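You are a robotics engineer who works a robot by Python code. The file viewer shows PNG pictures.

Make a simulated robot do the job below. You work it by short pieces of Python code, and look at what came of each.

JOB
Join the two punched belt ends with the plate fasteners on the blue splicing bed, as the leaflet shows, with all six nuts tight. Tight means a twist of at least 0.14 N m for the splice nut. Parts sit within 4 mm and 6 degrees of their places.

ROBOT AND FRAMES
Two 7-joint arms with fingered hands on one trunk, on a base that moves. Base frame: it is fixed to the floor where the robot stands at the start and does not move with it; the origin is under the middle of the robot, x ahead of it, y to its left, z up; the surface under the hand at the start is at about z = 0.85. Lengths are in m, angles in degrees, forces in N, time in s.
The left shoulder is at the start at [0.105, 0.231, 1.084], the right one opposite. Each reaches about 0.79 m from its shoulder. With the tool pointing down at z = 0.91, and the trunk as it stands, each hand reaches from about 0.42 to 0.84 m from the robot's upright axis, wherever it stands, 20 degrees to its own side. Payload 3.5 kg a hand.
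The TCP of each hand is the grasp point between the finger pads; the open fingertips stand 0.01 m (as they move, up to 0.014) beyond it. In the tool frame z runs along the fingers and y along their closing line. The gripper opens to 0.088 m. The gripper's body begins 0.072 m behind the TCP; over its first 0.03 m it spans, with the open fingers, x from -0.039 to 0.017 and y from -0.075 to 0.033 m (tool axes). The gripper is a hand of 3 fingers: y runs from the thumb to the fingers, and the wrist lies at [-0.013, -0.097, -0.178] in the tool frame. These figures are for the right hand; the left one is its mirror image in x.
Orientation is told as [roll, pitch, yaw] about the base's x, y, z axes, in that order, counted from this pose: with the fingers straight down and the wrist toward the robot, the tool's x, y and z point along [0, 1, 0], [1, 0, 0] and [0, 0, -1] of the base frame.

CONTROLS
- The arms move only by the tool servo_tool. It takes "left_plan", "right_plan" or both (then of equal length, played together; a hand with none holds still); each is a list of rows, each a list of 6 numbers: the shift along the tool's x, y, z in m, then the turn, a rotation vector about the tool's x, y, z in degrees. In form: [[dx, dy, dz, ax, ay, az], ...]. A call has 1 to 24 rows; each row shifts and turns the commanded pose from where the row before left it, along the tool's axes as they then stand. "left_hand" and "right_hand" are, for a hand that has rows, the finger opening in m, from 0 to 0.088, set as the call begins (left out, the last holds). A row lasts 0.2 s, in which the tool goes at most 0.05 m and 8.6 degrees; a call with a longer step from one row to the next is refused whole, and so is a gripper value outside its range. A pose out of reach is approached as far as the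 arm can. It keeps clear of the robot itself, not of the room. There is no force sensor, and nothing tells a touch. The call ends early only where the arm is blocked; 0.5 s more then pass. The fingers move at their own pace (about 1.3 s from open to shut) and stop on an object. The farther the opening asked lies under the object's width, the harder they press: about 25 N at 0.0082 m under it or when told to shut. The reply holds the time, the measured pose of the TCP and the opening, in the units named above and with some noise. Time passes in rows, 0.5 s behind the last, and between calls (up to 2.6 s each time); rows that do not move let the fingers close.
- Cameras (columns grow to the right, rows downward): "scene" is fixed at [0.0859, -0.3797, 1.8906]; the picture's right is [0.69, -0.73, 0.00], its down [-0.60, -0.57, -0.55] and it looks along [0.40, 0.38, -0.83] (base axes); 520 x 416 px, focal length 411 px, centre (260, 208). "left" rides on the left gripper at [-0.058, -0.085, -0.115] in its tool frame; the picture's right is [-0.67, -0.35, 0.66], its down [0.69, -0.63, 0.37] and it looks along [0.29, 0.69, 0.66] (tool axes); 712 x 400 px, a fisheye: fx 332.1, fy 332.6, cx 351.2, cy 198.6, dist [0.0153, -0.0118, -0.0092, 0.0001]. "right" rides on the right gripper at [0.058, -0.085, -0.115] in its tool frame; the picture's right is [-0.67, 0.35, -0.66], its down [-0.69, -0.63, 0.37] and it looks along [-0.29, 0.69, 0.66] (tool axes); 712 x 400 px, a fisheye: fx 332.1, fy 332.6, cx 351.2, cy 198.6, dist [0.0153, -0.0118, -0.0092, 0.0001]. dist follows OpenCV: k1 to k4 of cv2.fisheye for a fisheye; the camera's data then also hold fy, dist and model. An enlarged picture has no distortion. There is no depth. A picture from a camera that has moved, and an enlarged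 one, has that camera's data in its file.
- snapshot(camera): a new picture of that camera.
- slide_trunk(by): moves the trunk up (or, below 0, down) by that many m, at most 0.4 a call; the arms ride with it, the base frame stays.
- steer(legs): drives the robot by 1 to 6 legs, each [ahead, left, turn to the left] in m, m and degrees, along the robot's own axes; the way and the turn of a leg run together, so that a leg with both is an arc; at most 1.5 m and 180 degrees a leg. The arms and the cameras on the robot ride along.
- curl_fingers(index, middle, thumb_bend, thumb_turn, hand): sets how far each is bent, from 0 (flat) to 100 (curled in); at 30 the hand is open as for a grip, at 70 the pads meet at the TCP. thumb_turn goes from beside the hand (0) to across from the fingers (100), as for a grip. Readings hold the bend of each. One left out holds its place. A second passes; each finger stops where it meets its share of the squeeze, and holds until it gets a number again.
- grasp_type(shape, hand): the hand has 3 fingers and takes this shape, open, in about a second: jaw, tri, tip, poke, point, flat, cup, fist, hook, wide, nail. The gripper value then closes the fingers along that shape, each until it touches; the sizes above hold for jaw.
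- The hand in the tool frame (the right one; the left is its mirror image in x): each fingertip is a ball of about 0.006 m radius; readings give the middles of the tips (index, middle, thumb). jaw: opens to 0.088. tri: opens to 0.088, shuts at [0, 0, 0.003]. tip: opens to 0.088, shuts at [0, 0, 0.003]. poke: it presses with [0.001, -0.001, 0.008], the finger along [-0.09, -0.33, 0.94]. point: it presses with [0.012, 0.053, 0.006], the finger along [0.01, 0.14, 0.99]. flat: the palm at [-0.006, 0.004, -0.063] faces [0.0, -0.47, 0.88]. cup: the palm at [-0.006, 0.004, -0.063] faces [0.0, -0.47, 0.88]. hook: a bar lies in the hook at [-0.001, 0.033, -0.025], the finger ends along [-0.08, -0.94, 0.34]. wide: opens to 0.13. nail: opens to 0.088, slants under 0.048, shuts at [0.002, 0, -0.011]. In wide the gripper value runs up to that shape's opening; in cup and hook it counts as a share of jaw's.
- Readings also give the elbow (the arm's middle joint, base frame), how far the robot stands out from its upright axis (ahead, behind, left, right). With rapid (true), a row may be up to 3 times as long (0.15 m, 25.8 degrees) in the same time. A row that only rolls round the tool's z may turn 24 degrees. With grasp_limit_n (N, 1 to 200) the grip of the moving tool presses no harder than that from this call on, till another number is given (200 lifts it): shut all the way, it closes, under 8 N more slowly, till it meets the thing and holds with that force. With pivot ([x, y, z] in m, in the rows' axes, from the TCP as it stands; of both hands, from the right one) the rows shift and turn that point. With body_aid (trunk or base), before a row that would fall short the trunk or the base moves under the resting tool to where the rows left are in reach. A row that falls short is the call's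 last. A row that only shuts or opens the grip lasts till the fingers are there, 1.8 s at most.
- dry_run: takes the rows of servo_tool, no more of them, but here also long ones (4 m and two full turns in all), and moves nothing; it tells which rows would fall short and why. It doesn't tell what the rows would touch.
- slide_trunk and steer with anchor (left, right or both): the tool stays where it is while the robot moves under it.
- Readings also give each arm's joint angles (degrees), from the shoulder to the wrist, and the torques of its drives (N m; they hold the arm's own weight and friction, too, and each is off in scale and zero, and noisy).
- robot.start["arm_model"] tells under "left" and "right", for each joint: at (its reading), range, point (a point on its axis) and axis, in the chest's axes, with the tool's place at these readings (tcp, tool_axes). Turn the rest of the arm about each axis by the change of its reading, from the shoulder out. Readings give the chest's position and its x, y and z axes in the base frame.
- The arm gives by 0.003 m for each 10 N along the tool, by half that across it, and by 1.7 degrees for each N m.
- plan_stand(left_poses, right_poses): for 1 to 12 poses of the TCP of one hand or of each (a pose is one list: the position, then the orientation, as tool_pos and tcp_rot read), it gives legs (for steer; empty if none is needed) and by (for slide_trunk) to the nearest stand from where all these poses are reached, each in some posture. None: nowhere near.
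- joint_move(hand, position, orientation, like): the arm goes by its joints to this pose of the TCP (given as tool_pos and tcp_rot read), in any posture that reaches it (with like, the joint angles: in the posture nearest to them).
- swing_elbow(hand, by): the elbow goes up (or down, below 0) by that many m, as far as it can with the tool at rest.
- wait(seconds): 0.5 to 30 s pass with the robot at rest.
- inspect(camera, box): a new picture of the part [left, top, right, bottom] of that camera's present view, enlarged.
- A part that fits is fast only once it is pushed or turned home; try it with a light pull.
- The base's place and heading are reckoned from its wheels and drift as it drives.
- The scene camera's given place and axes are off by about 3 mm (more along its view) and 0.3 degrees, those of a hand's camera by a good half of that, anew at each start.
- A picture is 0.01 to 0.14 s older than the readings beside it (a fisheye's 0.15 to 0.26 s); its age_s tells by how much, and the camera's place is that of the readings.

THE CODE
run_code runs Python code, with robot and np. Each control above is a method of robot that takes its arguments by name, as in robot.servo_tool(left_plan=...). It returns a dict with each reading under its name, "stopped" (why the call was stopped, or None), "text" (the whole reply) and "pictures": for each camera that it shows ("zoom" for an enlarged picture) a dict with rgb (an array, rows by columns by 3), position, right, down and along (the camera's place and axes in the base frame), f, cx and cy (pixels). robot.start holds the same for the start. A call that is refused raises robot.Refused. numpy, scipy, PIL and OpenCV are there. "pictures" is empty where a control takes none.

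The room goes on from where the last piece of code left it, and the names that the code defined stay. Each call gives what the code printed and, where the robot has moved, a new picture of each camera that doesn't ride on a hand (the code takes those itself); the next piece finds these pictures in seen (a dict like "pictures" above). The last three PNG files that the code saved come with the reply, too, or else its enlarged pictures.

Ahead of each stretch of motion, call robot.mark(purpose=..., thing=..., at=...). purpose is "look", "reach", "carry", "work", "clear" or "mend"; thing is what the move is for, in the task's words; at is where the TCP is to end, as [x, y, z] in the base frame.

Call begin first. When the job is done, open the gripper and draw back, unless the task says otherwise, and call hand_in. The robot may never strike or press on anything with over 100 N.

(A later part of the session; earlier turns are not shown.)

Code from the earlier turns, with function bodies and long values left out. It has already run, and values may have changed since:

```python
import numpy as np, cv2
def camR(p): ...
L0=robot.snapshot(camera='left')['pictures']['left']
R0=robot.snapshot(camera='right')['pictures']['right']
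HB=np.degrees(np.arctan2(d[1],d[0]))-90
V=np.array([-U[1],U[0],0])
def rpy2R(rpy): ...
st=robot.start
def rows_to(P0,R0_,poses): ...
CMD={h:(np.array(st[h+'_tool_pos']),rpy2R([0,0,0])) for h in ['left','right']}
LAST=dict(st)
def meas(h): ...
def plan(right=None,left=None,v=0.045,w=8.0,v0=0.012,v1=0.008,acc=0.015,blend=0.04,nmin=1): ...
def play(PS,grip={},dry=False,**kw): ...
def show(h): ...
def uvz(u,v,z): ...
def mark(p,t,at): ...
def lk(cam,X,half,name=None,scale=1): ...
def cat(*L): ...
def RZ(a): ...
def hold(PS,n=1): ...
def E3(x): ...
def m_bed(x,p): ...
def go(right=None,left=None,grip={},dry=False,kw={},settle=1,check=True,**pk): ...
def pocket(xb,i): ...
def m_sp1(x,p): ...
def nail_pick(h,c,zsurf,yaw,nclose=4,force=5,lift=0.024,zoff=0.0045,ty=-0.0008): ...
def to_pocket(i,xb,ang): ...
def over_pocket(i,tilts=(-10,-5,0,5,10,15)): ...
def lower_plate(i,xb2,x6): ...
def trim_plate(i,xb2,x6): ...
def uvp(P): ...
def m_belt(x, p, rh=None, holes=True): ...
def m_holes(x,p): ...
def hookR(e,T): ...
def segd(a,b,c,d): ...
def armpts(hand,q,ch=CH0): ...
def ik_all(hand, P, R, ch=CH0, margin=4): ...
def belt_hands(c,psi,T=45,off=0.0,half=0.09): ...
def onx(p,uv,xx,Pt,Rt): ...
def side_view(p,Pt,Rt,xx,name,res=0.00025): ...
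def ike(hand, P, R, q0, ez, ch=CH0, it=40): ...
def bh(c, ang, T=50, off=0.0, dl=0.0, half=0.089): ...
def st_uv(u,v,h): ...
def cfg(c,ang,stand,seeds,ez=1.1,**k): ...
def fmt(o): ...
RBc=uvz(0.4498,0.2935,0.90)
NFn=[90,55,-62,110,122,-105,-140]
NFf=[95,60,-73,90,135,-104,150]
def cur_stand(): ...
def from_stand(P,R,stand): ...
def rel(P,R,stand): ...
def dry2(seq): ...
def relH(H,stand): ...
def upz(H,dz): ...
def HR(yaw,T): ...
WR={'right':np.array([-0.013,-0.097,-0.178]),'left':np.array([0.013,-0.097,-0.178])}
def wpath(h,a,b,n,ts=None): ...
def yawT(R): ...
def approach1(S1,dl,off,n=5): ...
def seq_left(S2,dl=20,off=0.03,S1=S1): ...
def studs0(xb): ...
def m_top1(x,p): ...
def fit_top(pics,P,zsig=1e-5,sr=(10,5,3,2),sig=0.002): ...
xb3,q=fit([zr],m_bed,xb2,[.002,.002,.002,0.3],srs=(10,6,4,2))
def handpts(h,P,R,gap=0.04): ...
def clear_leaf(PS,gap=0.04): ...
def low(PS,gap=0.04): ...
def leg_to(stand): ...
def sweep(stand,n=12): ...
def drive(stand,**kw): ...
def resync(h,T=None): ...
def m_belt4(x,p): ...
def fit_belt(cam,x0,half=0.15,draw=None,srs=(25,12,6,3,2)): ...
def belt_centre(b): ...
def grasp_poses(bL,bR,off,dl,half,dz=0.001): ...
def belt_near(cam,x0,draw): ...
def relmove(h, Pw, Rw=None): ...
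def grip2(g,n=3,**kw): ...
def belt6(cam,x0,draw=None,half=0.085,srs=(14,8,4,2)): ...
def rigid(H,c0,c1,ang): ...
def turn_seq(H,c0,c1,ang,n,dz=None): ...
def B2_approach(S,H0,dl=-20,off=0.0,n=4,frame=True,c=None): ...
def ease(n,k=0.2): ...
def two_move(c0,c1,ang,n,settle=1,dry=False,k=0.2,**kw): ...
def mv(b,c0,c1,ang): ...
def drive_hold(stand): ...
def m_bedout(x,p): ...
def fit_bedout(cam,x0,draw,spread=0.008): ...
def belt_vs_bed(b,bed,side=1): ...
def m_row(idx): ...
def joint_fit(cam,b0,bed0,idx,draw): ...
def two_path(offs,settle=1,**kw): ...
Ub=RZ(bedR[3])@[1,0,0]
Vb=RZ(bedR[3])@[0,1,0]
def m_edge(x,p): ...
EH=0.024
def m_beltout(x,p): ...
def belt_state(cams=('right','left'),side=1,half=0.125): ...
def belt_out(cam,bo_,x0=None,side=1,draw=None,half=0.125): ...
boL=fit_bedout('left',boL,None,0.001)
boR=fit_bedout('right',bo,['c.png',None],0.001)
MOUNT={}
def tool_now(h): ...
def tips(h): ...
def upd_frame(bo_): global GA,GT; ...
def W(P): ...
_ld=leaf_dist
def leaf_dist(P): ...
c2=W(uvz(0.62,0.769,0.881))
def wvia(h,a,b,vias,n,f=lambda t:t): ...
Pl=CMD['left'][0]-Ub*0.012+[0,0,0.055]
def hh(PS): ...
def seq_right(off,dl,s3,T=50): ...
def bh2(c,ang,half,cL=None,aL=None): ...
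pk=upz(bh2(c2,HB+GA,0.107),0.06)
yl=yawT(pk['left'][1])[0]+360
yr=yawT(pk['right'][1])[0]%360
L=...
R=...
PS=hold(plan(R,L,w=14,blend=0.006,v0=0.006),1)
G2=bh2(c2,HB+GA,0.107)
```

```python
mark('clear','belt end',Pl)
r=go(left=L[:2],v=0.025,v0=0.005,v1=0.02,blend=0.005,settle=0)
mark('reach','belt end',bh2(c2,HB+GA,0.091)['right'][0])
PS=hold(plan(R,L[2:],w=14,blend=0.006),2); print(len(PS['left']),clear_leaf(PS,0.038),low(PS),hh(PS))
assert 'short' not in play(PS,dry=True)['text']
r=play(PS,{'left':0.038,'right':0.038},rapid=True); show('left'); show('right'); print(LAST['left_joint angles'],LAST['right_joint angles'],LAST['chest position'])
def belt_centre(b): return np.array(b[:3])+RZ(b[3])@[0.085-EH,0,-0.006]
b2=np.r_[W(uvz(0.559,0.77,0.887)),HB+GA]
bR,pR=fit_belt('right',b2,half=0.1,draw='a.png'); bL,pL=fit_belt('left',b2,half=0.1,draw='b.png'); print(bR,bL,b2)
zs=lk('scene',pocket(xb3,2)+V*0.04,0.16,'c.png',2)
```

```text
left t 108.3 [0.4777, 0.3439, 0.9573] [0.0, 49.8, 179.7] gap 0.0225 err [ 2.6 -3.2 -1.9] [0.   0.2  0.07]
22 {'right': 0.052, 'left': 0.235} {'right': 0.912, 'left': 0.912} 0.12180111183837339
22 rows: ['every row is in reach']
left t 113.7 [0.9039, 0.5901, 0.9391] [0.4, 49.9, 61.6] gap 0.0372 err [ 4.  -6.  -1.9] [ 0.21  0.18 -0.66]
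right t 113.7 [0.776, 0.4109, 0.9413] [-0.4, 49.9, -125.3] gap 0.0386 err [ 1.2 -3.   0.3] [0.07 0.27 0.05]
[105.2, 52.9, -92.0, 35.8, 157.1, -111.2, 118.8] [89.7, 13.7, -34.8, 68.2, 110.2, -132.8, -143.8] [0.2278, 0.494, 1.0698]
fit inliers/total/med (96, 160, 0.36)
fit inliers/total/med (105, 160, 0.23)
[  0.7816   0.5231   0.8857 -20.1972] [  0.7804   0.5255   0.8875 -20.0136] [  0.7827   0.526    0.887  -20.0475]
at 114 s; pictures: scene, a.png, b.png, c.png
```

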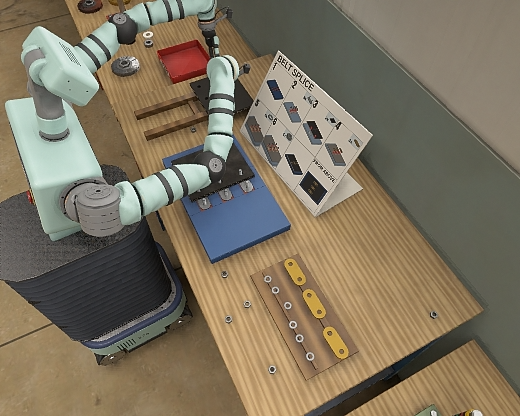

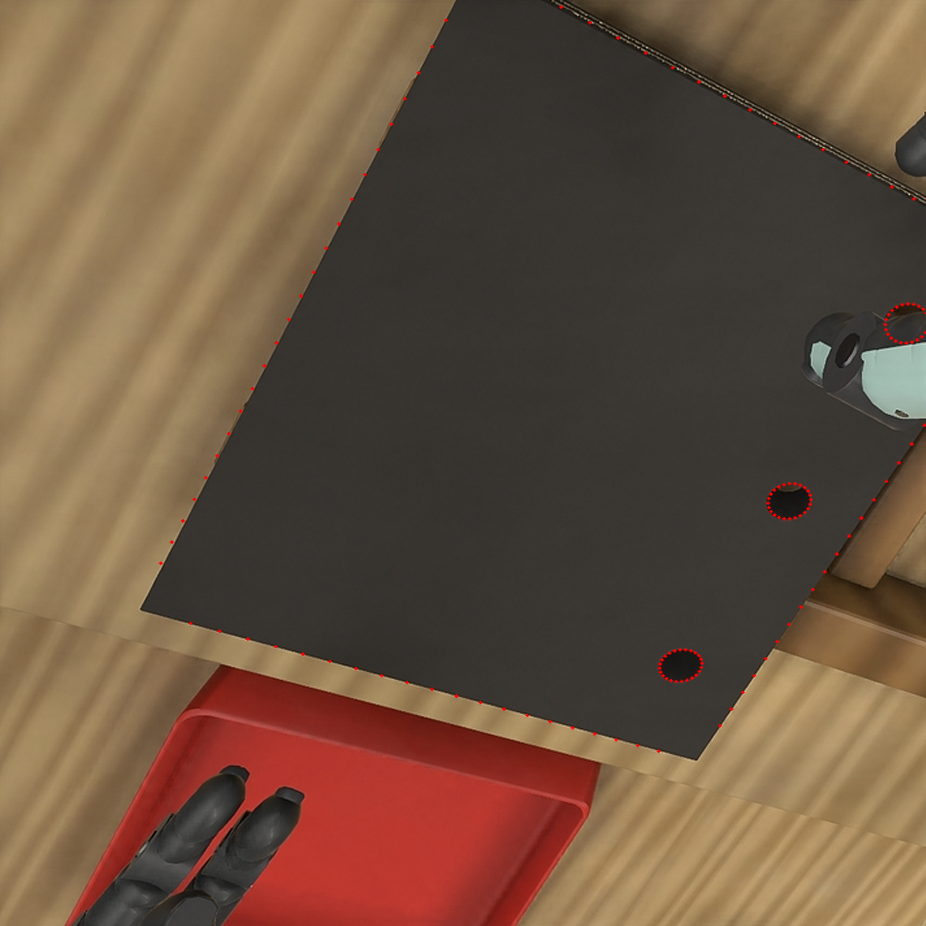

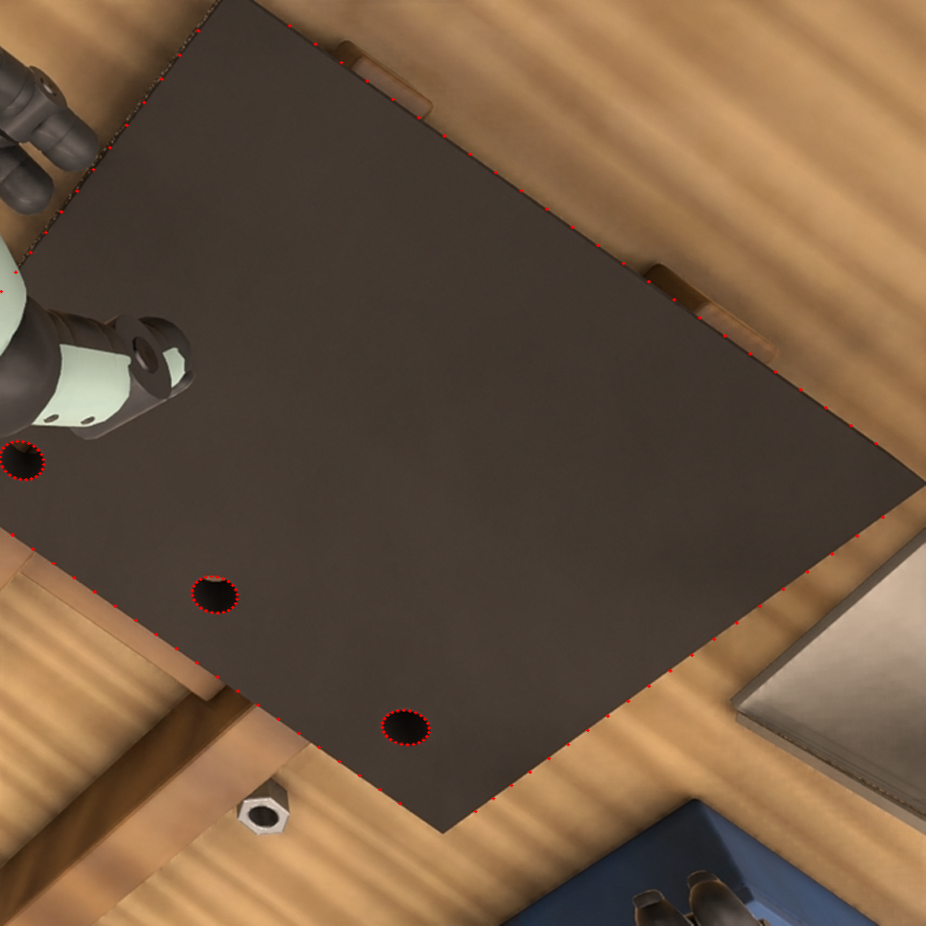

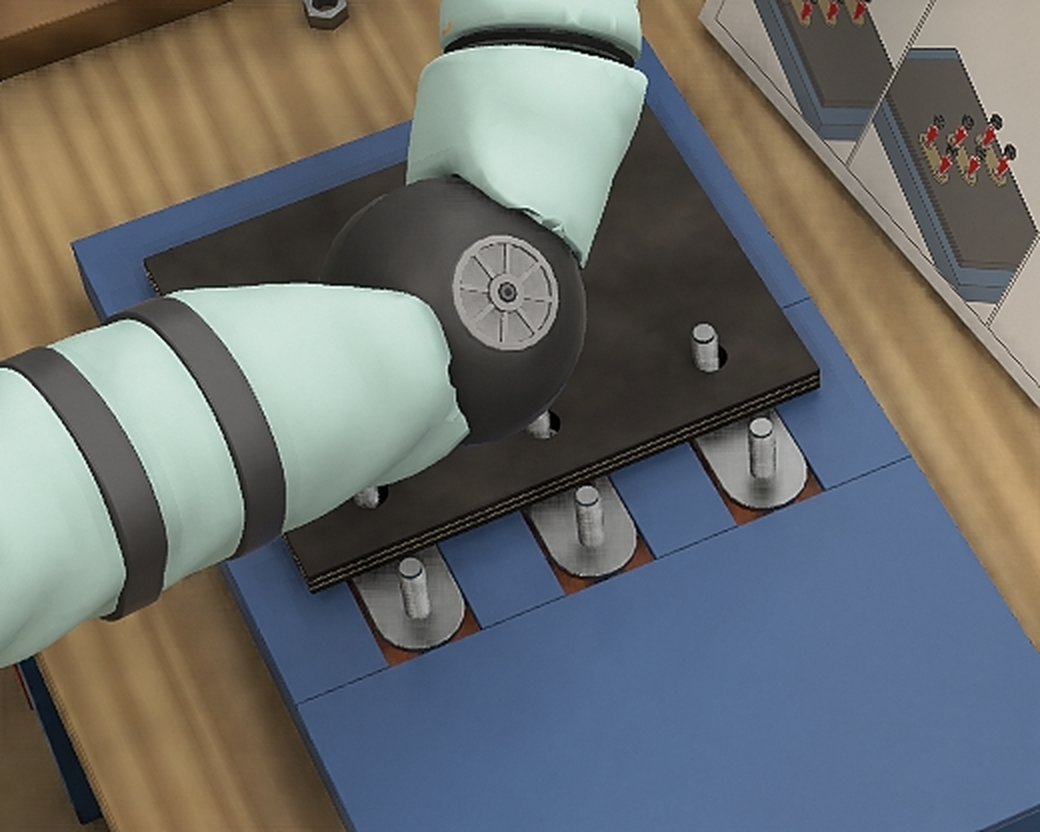

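```python
def resync(h,T=None):
    P,R=tool_now(h); y,T_=yawT(R); CMD[h]=(P,HR(y,T if T is not None else round(T_/5)*5))
def meas(h): return tool_now(h)
resync('left'); resync('right')
G0=bh2(belt_centre(bR)+[0,0,0.004],bR[3],0.107,belt_centre(bL)+[0,0,0.004],bL[3])
PS=plan([G0['right']],[G0['left']],v=0.02,v1=0.003,acc=0.006); print(clear_leaf(PS,0.038),low(PS,0.038))
r=go([G0['right']],[G0['left']],v=0.02,v1=0.003,acc=0.006,settle=1)
bR2=belt_near('right',bR,'a.png'); bL2=belt_near('left',bL,'b.png')
```

```text
{'right': 0.025, 'left': 0.241} {'right': 0.856, 'left': 0.857}
right t 115.7 [0.774, 0.4176, 0.885] [-0.3, 49.8, -125.2] gap 0.0386 err [ 2.2  2.7 -0.3] [-0.03  0.22  0.16]
left t 115.7 [0.8996, 0.5978, 0.8843] [0.4, 50.0, 62.4] gap 0.0372 err [ 0.1  1.4 -1.3] [-0.04  0.08  0.05]
fit inliers/total/med (47, 160, 0.2)
right [  0.7844   0.5244   0.8857 -20.6557] tips in belt frame [[31.8, -120.7, -23.9], [18.5, -117.3, -23.3], [35.2, -87.9, 16.9]]
fit inliers/total/med (73, 160, 0.17)
left [  0.7817   0.5266   0.8857 -20.0662] tips in belt frame [[91.4, 118.9, -23.7], [77.2, 122.2, -22.5], [82.4, 88.7, 16.8]]
at 116 s; pictures: scene, a.png, b.png
```

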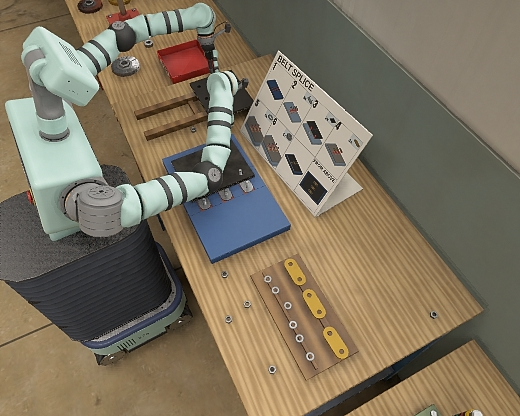

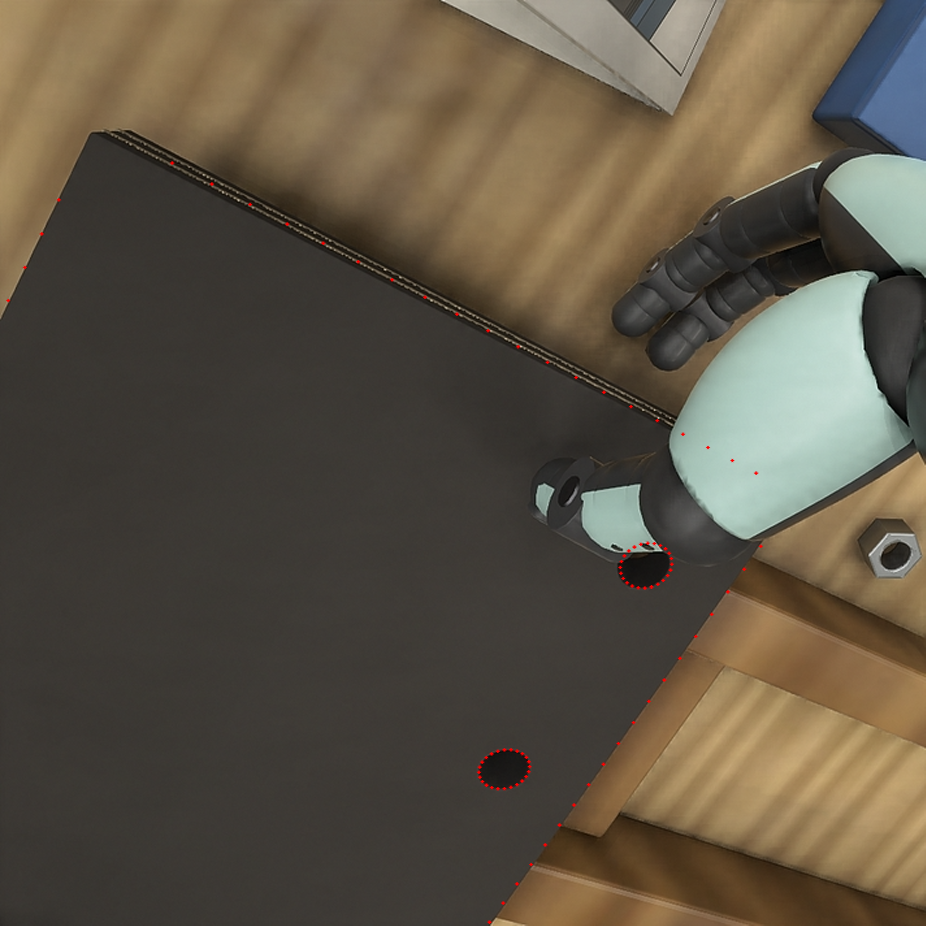

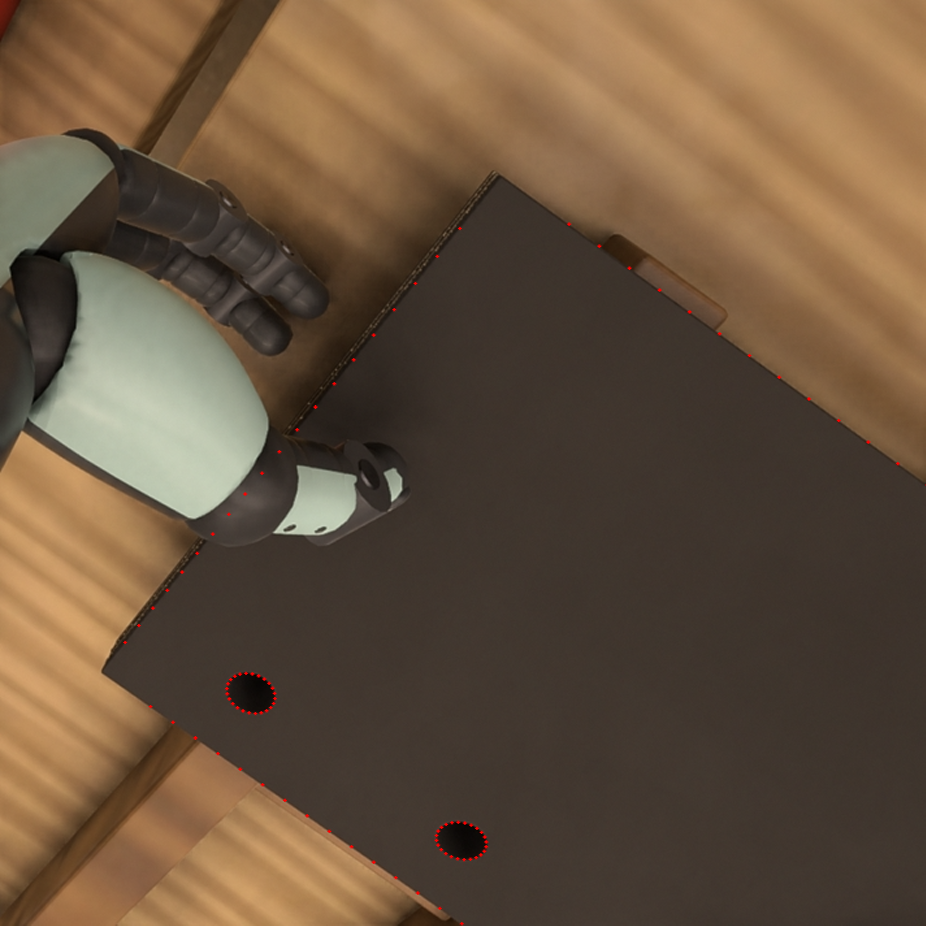

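```python
bR2[3]=-20.1
G=bh2(belt_centre(bR2)+[0,0,0.0015],bR2[3],0.0915,belt_centre(bL2)+[0,0,0.0015],bL2[3])
r=go([relmove('right',G['right'][0])],[relmove('left',G['left'][0])],v=0.007,v0=0.004,v1=0.003,settle=0)
grip2(0.0,n=4,grasp_limit_n=12)
bR3=belt_near('right',bR2,'a.png'); bL3=belt_near('left',bL2,'b.png')
ok=all(0.011<LAST[h+'_finger_gap']<0.02 for h in CMD); print(ok)
```

```text
right t 116.6 [0.7811, 0.4289, 0.8829] [-0.4, 49.9, -125.3] gap 0.0386 err [0.4 2.1 1.6] [-0.05  0.23  0.19]
left t 116.6 [0.8951, 0.583, 0.8813] [0.5, 49.9, 62.2] gap 0.0372 err [ 0.2  1.  -0.6] [0.09 0.27 0.05]
left t 119.0 [0.8962, 0.5827, 0.8814] [0.5, 50.3, 62.3] gap 0.0136 err [-0.6 -0.1 -0.1] [-0.34  0.54  0.01]
   [67.0, 66.0, 61.0, 100.0] [[-0.0047, 0.0101, 0.0032], [0.0099, 0.0096, 0.0036], [0.0008, -0.0159, 0.0021]]
right t 119.0 [0.7811, 0.4296, 0.8827] [-0.5, 50.2, -125.3] gap 0.0169 err [0.8 1.2 1.3] [0.12 0.07 0.09]
   [65.0, 65.0, 62.0, 100.0] [[0.0043, 0.0117, 0.0037], [-0.0089, 0.0116, 0.0023], [0.0003, -0.0132, 0.0014]]
fit inliers/total/med (59, 160, 0.4)
right [  0.7818   0.5236   0.8876 -20.4652] tips in belt frame [[35.9, -97.2, -16.2], [22.9, -94.8, -15.2], [35.7, -82.4, 4.4]]
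fit inliers/total/med (57, 160, 0.2)
left [  0.7799   0.5253   0.888  -20.1507] tips in belt frame [[92.0, 95.1, -15.4], [77.5, 96.5, -15.2], [84.6, 80.3, 5.4]]
True
at 119 s; pictures: scene, a.png, b.png
```

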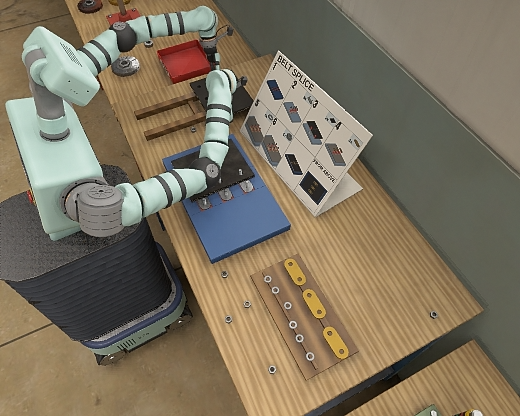

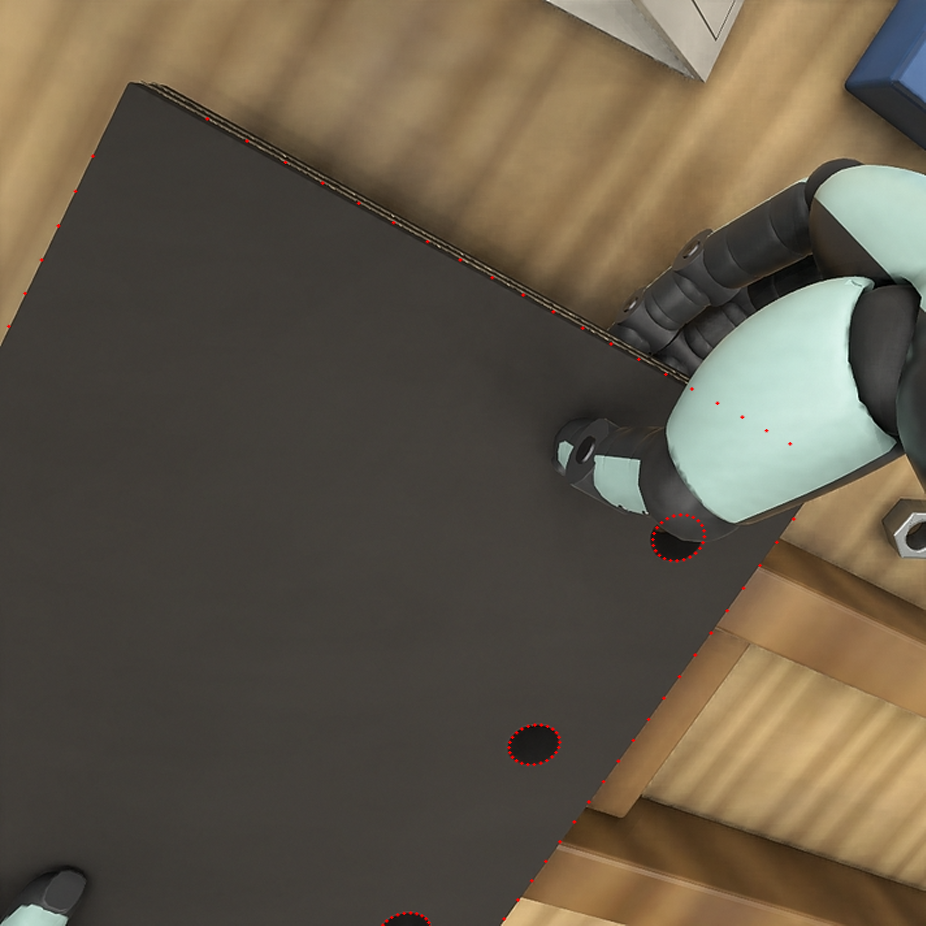

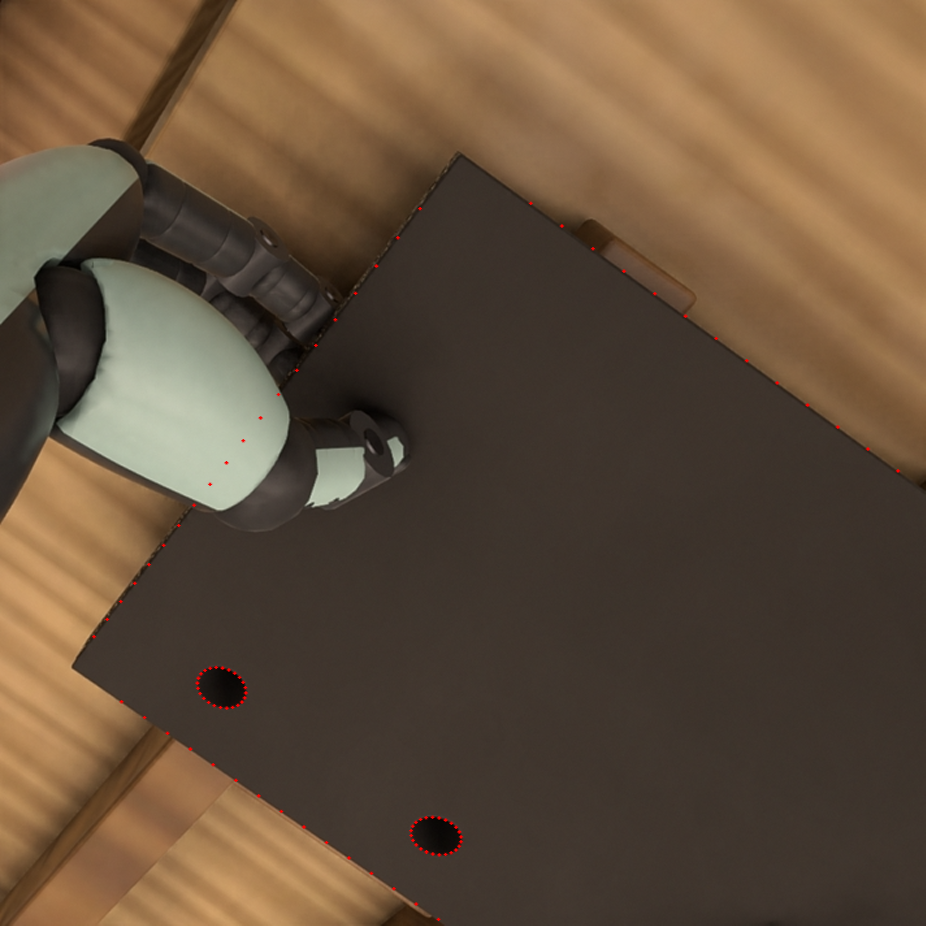

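```python
mark('carry','belt end',bh2(W(RBc),HB-90,0.091)['right'][0])
r=go([(CMD['right'][0]+[0,0,0.062],CMD['right'][1])],[(CMD['left'][0]+[0,0,0.062],CMD['left'][1])],v=0.014,v0=0.003,v1=0.004,acc=0.004,settle=1)
bR4,_=belt6('right',bR3+[0,0,0.061,0],'a.png'); bL4,_=belt6('left',bL3+[0,0,0.061,0],'b.png')
cB=(belt_centre(bR4)+belt_centre(bL4))/2; aB=(bR4[3]+bL4[3])/2
for s3 in [(0.005,0.16,0),(0.005,0.19,0),(0.005,0.22,0),(0.005,0.21,-5),(0.005,0.25,-5),(0.0,0.28,-8)]:
    S3=st_uv(*s3); c1,_=rel(RBc+[0,0,0.046],np.eye(3),S3); ang=(HB-90-S3[2]+cur_stand()[2])-aB
    s=turn_seq(dict(CMD),cB,c1,ang,8); s.append(upz(s[-1],-0.05))
    o=RZ(aB+ang)@[0,1,0]; s.append({'left':(s[-1]['left'][0]+o*0.03,s[-1]['left'][1]),'right':(s[-1]['right'][0]-o*0.03,s[-1]['right'][1])}); s.append(upz(s[-1],0.06))
    print(s3,round(ang),dry2(s),hh({h:[a[h] for a in s] for h in CMD}).round(3))
```

```text
right t 120.8 [0.7805, 0.4289, 0.9439] [0.1, 49.7, -124.9] gap 0.0172 err [0.5 1.2 0.3] [-0.28  0.03  0.18]
left t 120.8 [0.8949, 0.5822, 0.9441] [0.4, 50.1, 62.3] gap 0.0127 err [-0.5  0.1  0.3] [-0.24  0.22  0.07]
fit inliers/total/med (79, 160, 0.13)
right [  0.7813   0.5227   0.95   -19.9849   0.4072   1.5515] tips in belt frame [[34.8, -97.7, -15.8], [22.4, -94.6, -16.9], [34.0, -82.6, 3.3]]
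fit inliers/total/med (67, 160, 0.15)
left [  0.7799   0.5254   0.9496 -19.6814   0.209    1.0489] tips in belt frame [[92.5, 93.8, -12.9], [79.9, 95.3, -13.7], [85.8, 80.5, 6.3]]
(0.005, 0.16, 0) -87 ['left hand would fall short: row 10 (row 10: the arm would meet the other arm; short by 0.022 m and 0.0 degrees; the last pose is in reach with the trunk moved by -0.05 m; with body_aid the robot looks for a place from which the rows are in reach)', "right hand would fall short: row 8, 9, 10 (row 8: the arm would meet the robot's body; short by 0.012 m and 5.0 degrees; the last pose is in reach with the trunk moved by 0.05 m; with body_aid the robot looks for a place from which the rows are in reach)"] 0.142
(0.005, 0.19, 0) -87 ['left hand would fall short: row 10 (row 10: the arm would meet the other arm; short by 0.026 m and 0.0 degrees; the last pose is in reach with the trunk moved by -0.1 m; with body_aid the robot looks for a place from which the rows are in reach)', 'right hand would fall short: row 11 (row 11: the arm would meet the other arm; short by 0.041 m and 0.0 degrees; another posture of the arm reaches the last pose; with body_aid the robot looks for a place from which the rows are in reach)'] 0.142
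(0.005, 0.22, 0) -87 ['every row is in reach'] 0.142
(0.005, 0.21, -5) -82 ['right hand would fall short: row 10 (row 10: the arm would meet the other arm; short by 0.004 m and 0.0 degrees; another posture of the arm reaches the last pose; with body_aid the robot looks for a place from which the rows are in reach)'] 0.142
(0.005, 0.25, -5) -82 ['every row is in reach'] 0.142
(0.0, 0.28, -8) -79 ['every row is in reach'] 0.142
at 121 s; pictures: scene, a.png, b.png
```

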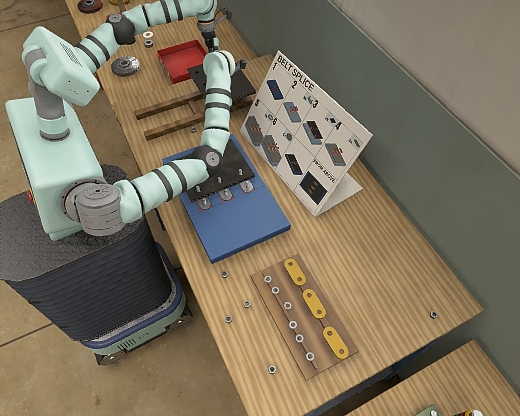

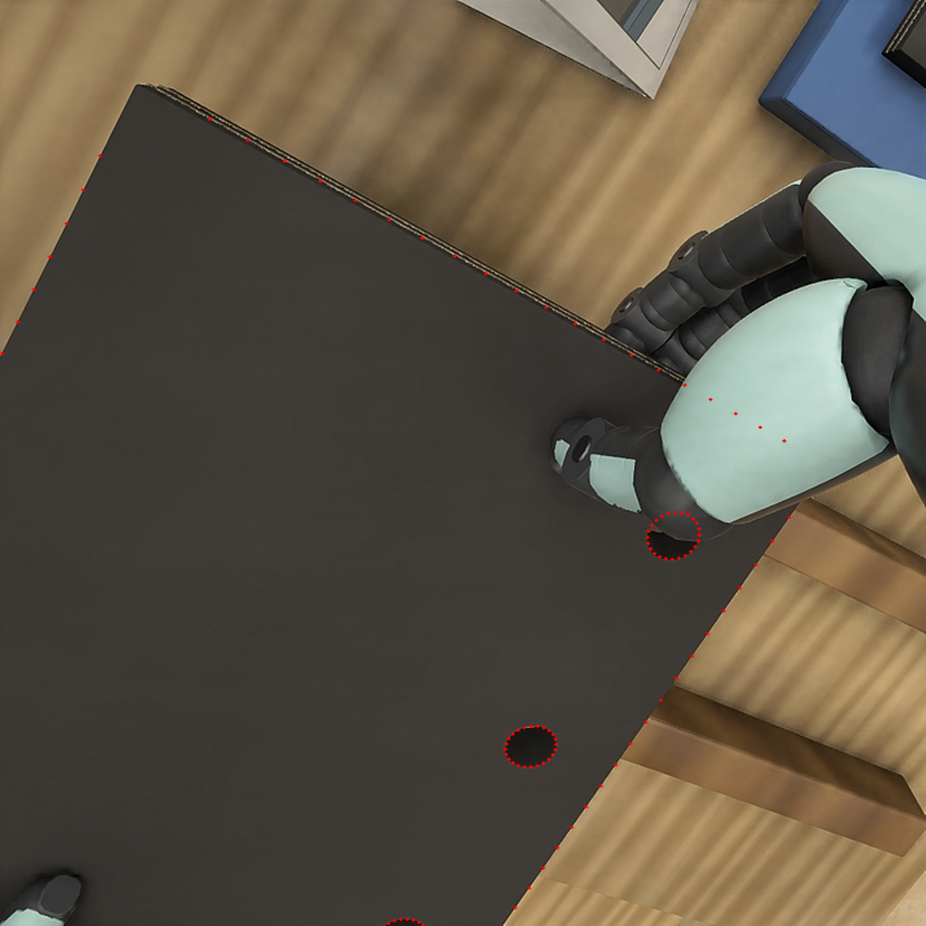

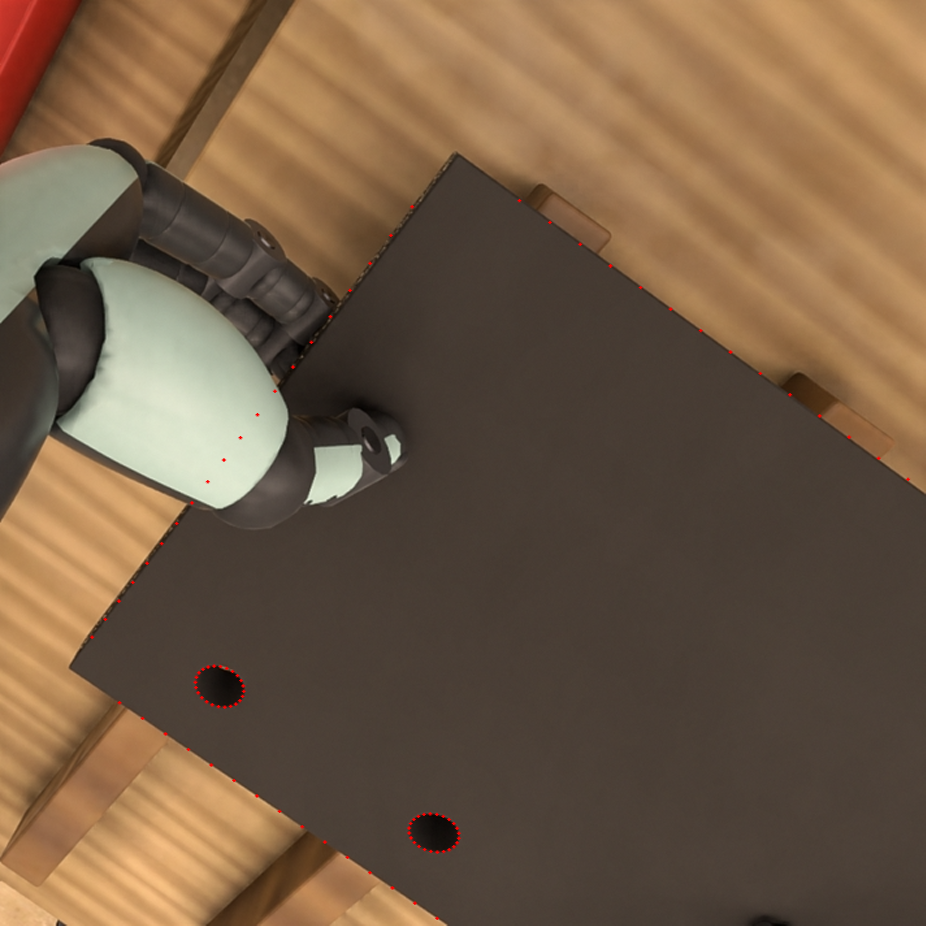

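```python
def belt_outline(c,a): 
    t=np.linspace(-1,1,15); L=[[0.085*x,0.105*s,0] for x in t for s in (-1,1)]+[[0.085*s,0.105*x,0] for x in t for s in (-1,1)]
    return np.array(c)+np.array(L)@RZ(a).T
S3=st_uv(0.0,0.275,-6); c1,_=rel(RBc+[0,0,0.046],np.eye(3),S3); ang=(HB-90-S3[2]+cur_stand()[2])-aB
cm=cB-Ub*0.17
def curve(t): return (1-t)**2*cB+2*t*(1-t)*cm+t*t*c1, ang*(0.5-0.5*np.cos(np.pi*t**1.15))*0.5+0.5*ang*t**1.4
H=dict(CMD); ts=ease(23,0.2); seq=[rigid(H,cB,*curve(t)) for t in ts]
PS=hold({h:[s[h] for s in seq] for h in H},1)
print(ang,min(leaf_dist(belt_outline(curve(t)[0],aB+curve(t)[1])).min() for t in ts),clear_leaf(PS,0.015),low(PS,0.015),np.abs(np.array(rows_to(*CMD['left'],PS['left']))).max(0))
play(PS,dry=True)
for du,dv in [(0.012,0.015),(-0.012,0.015),(0.012,-0.015),(-0.012,-0.015)]:
    s=seq[2::3]+[seq[-1]]; e=rigid(seq[-1],c1,c1+Ub*du+Vb*dv-[0,0,0.05],0); s.append(e); o=RZ(aB+ang)@[0,1,0]
    s.append({'left':(e['left'][0]+o*0.03,e['left'][1]),'right':e['right']}); s.append({'left':s[-1]['left'],'right':(e['right'][0]-o*0.03,e['right'][1])}); s.append(upz(s[-1],0.06)); print(du,dv,dry2(s))
```

```text
-81.16687312934701 0.049198951959400224 {'left': 0.051, 'right': 0.063} {'left': 0.925, 'right': 0.924} [0.0186 0.0087 0.0102 0.     4.7005 3.9442]
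24 rows: ['every row is in reach']
0.012 0.015 ['every row is in reach']
-0.012 0.015 ['every row is in reach']
0.012 -0.015 ['every row is in reach']
-0.012 -0.015 ['every row is in reach']
at 121 s; pictures: scene
```

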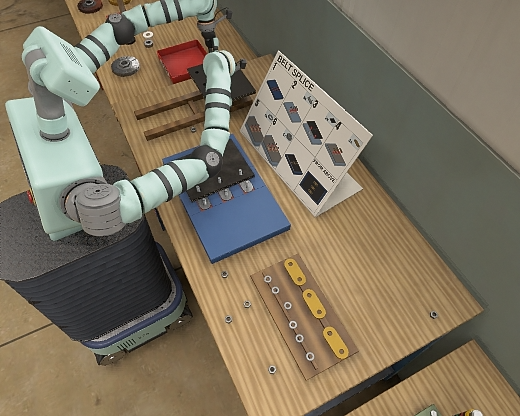

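```python
r=play(PS); show('left'); show('right')
bR5,_=belt6('right',mv(bR4,cB,c1,ang)); bL5,_=belt6('left',mv(bL4,cB,c1,ang))
print(LAST['left_joint angles'],LAST['right_joint angles'])
S3r=(S3[0]-0.003,S3[1]-0.002,S3[2])
sw=sweep(S3r); print(leg_to(S3r),clear_leaf(sw,0.015),low(sw,0.015))
assert all(0.010<LAST[h+'_finger_gap']<0.02 for h in CMD) and min(clear_leaf(sw,0.015).values())>0.03
m=drive_hold(S3r)
bR6,_=belt6('right',mv(bR5,*m),'a.png'); bL6,_=belt6('left',mv(bL5,*m),'b.png')
zs=lk('scene',pocket(xb3,2)+[0,0,0.04],0.14,'c.png',2)
```

```text
left t 125.8 [0.7137, 0.3989, 0.9461] [0.7, 50.7, -18.9] gap 0.0119 err [-0.8  1.6  0.3] [ 0.51  0.67 -0.08]
right t 125.8 [0.5427, 0.4913, 0.9479] [0.5, 50.4, 153.8] gap 0.0148 err [-0.4  1.7  1.7] [-0.47 -0.08 -0.42]
fit inliers/total/med (68, 160, 0.15)
right [   0.6392    0.5017    0.953  -101.7894   -0.0958    1.1822] tips in belt frame [[34.5, -99.2, -16.2], [21.1, -95.3, -17.8], [34.0, -83.6, 3.2]]
fit inliers/total/med (70, 160, 0.11)
left [   0.64      0.505     0.9518 -101.4437    0.1956    0.5928] tips in belt frame [[92.5, 95.9, -13.8], [79.2, 96.7, -14.3], [85.5, 81.8, 6.4]]
[106.9, 33.1, -73.9, 59.7, 152.2, -129.8, 95.6] [122.0, 15.7, -74.7, 108.8, 130.3, -111.1, -15.3]
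[0.006931773719523691, -0.2702506616884423, -8.976412173167503] {'left': 0.043, 'right': 0.257} {'left': 0.927, 'right': 0.926}
stand (0.0885, 0.2505, -25.4) [  0.0909   0.2565 -25.9764]
left t 127.9 [0.6006, 0.0675, 0.9454] [0.3, 50.7, -27.6] gap 0.0119 err [-0.8  1.2 -0.3] [ 0.51  0.73 -0.16]
right t 127.9 [0.4435, 0.1834, 0.9463] [0.7, 50.5, 145.4] gap 0.015 err [0.1 2.3 2.3] [-0.54  0.   -0.34]
fit inliers/total/med (69, 160, 0.17)
right [   0.5419    0.1808    0.9525 -109.9484   -0.0769    0.8623] tips in belt frame [[34.6, -99.3, -16.2], [21.2, -95.3, -17.7], [34.2, -83.7, 3.2]]
fit inliers/total/med (66, 160, 0.14)
left [   0.5424    0.182     0.9503 -109.9774    0.0037    0.0297] tips in belt frame [[92.8, 95.3, -13.1], [79.1, 96.7, -14.8], [85.5, 81.8, 5.8]]
at 128 s; pictures: scene, a.png, b.png, c.png
```

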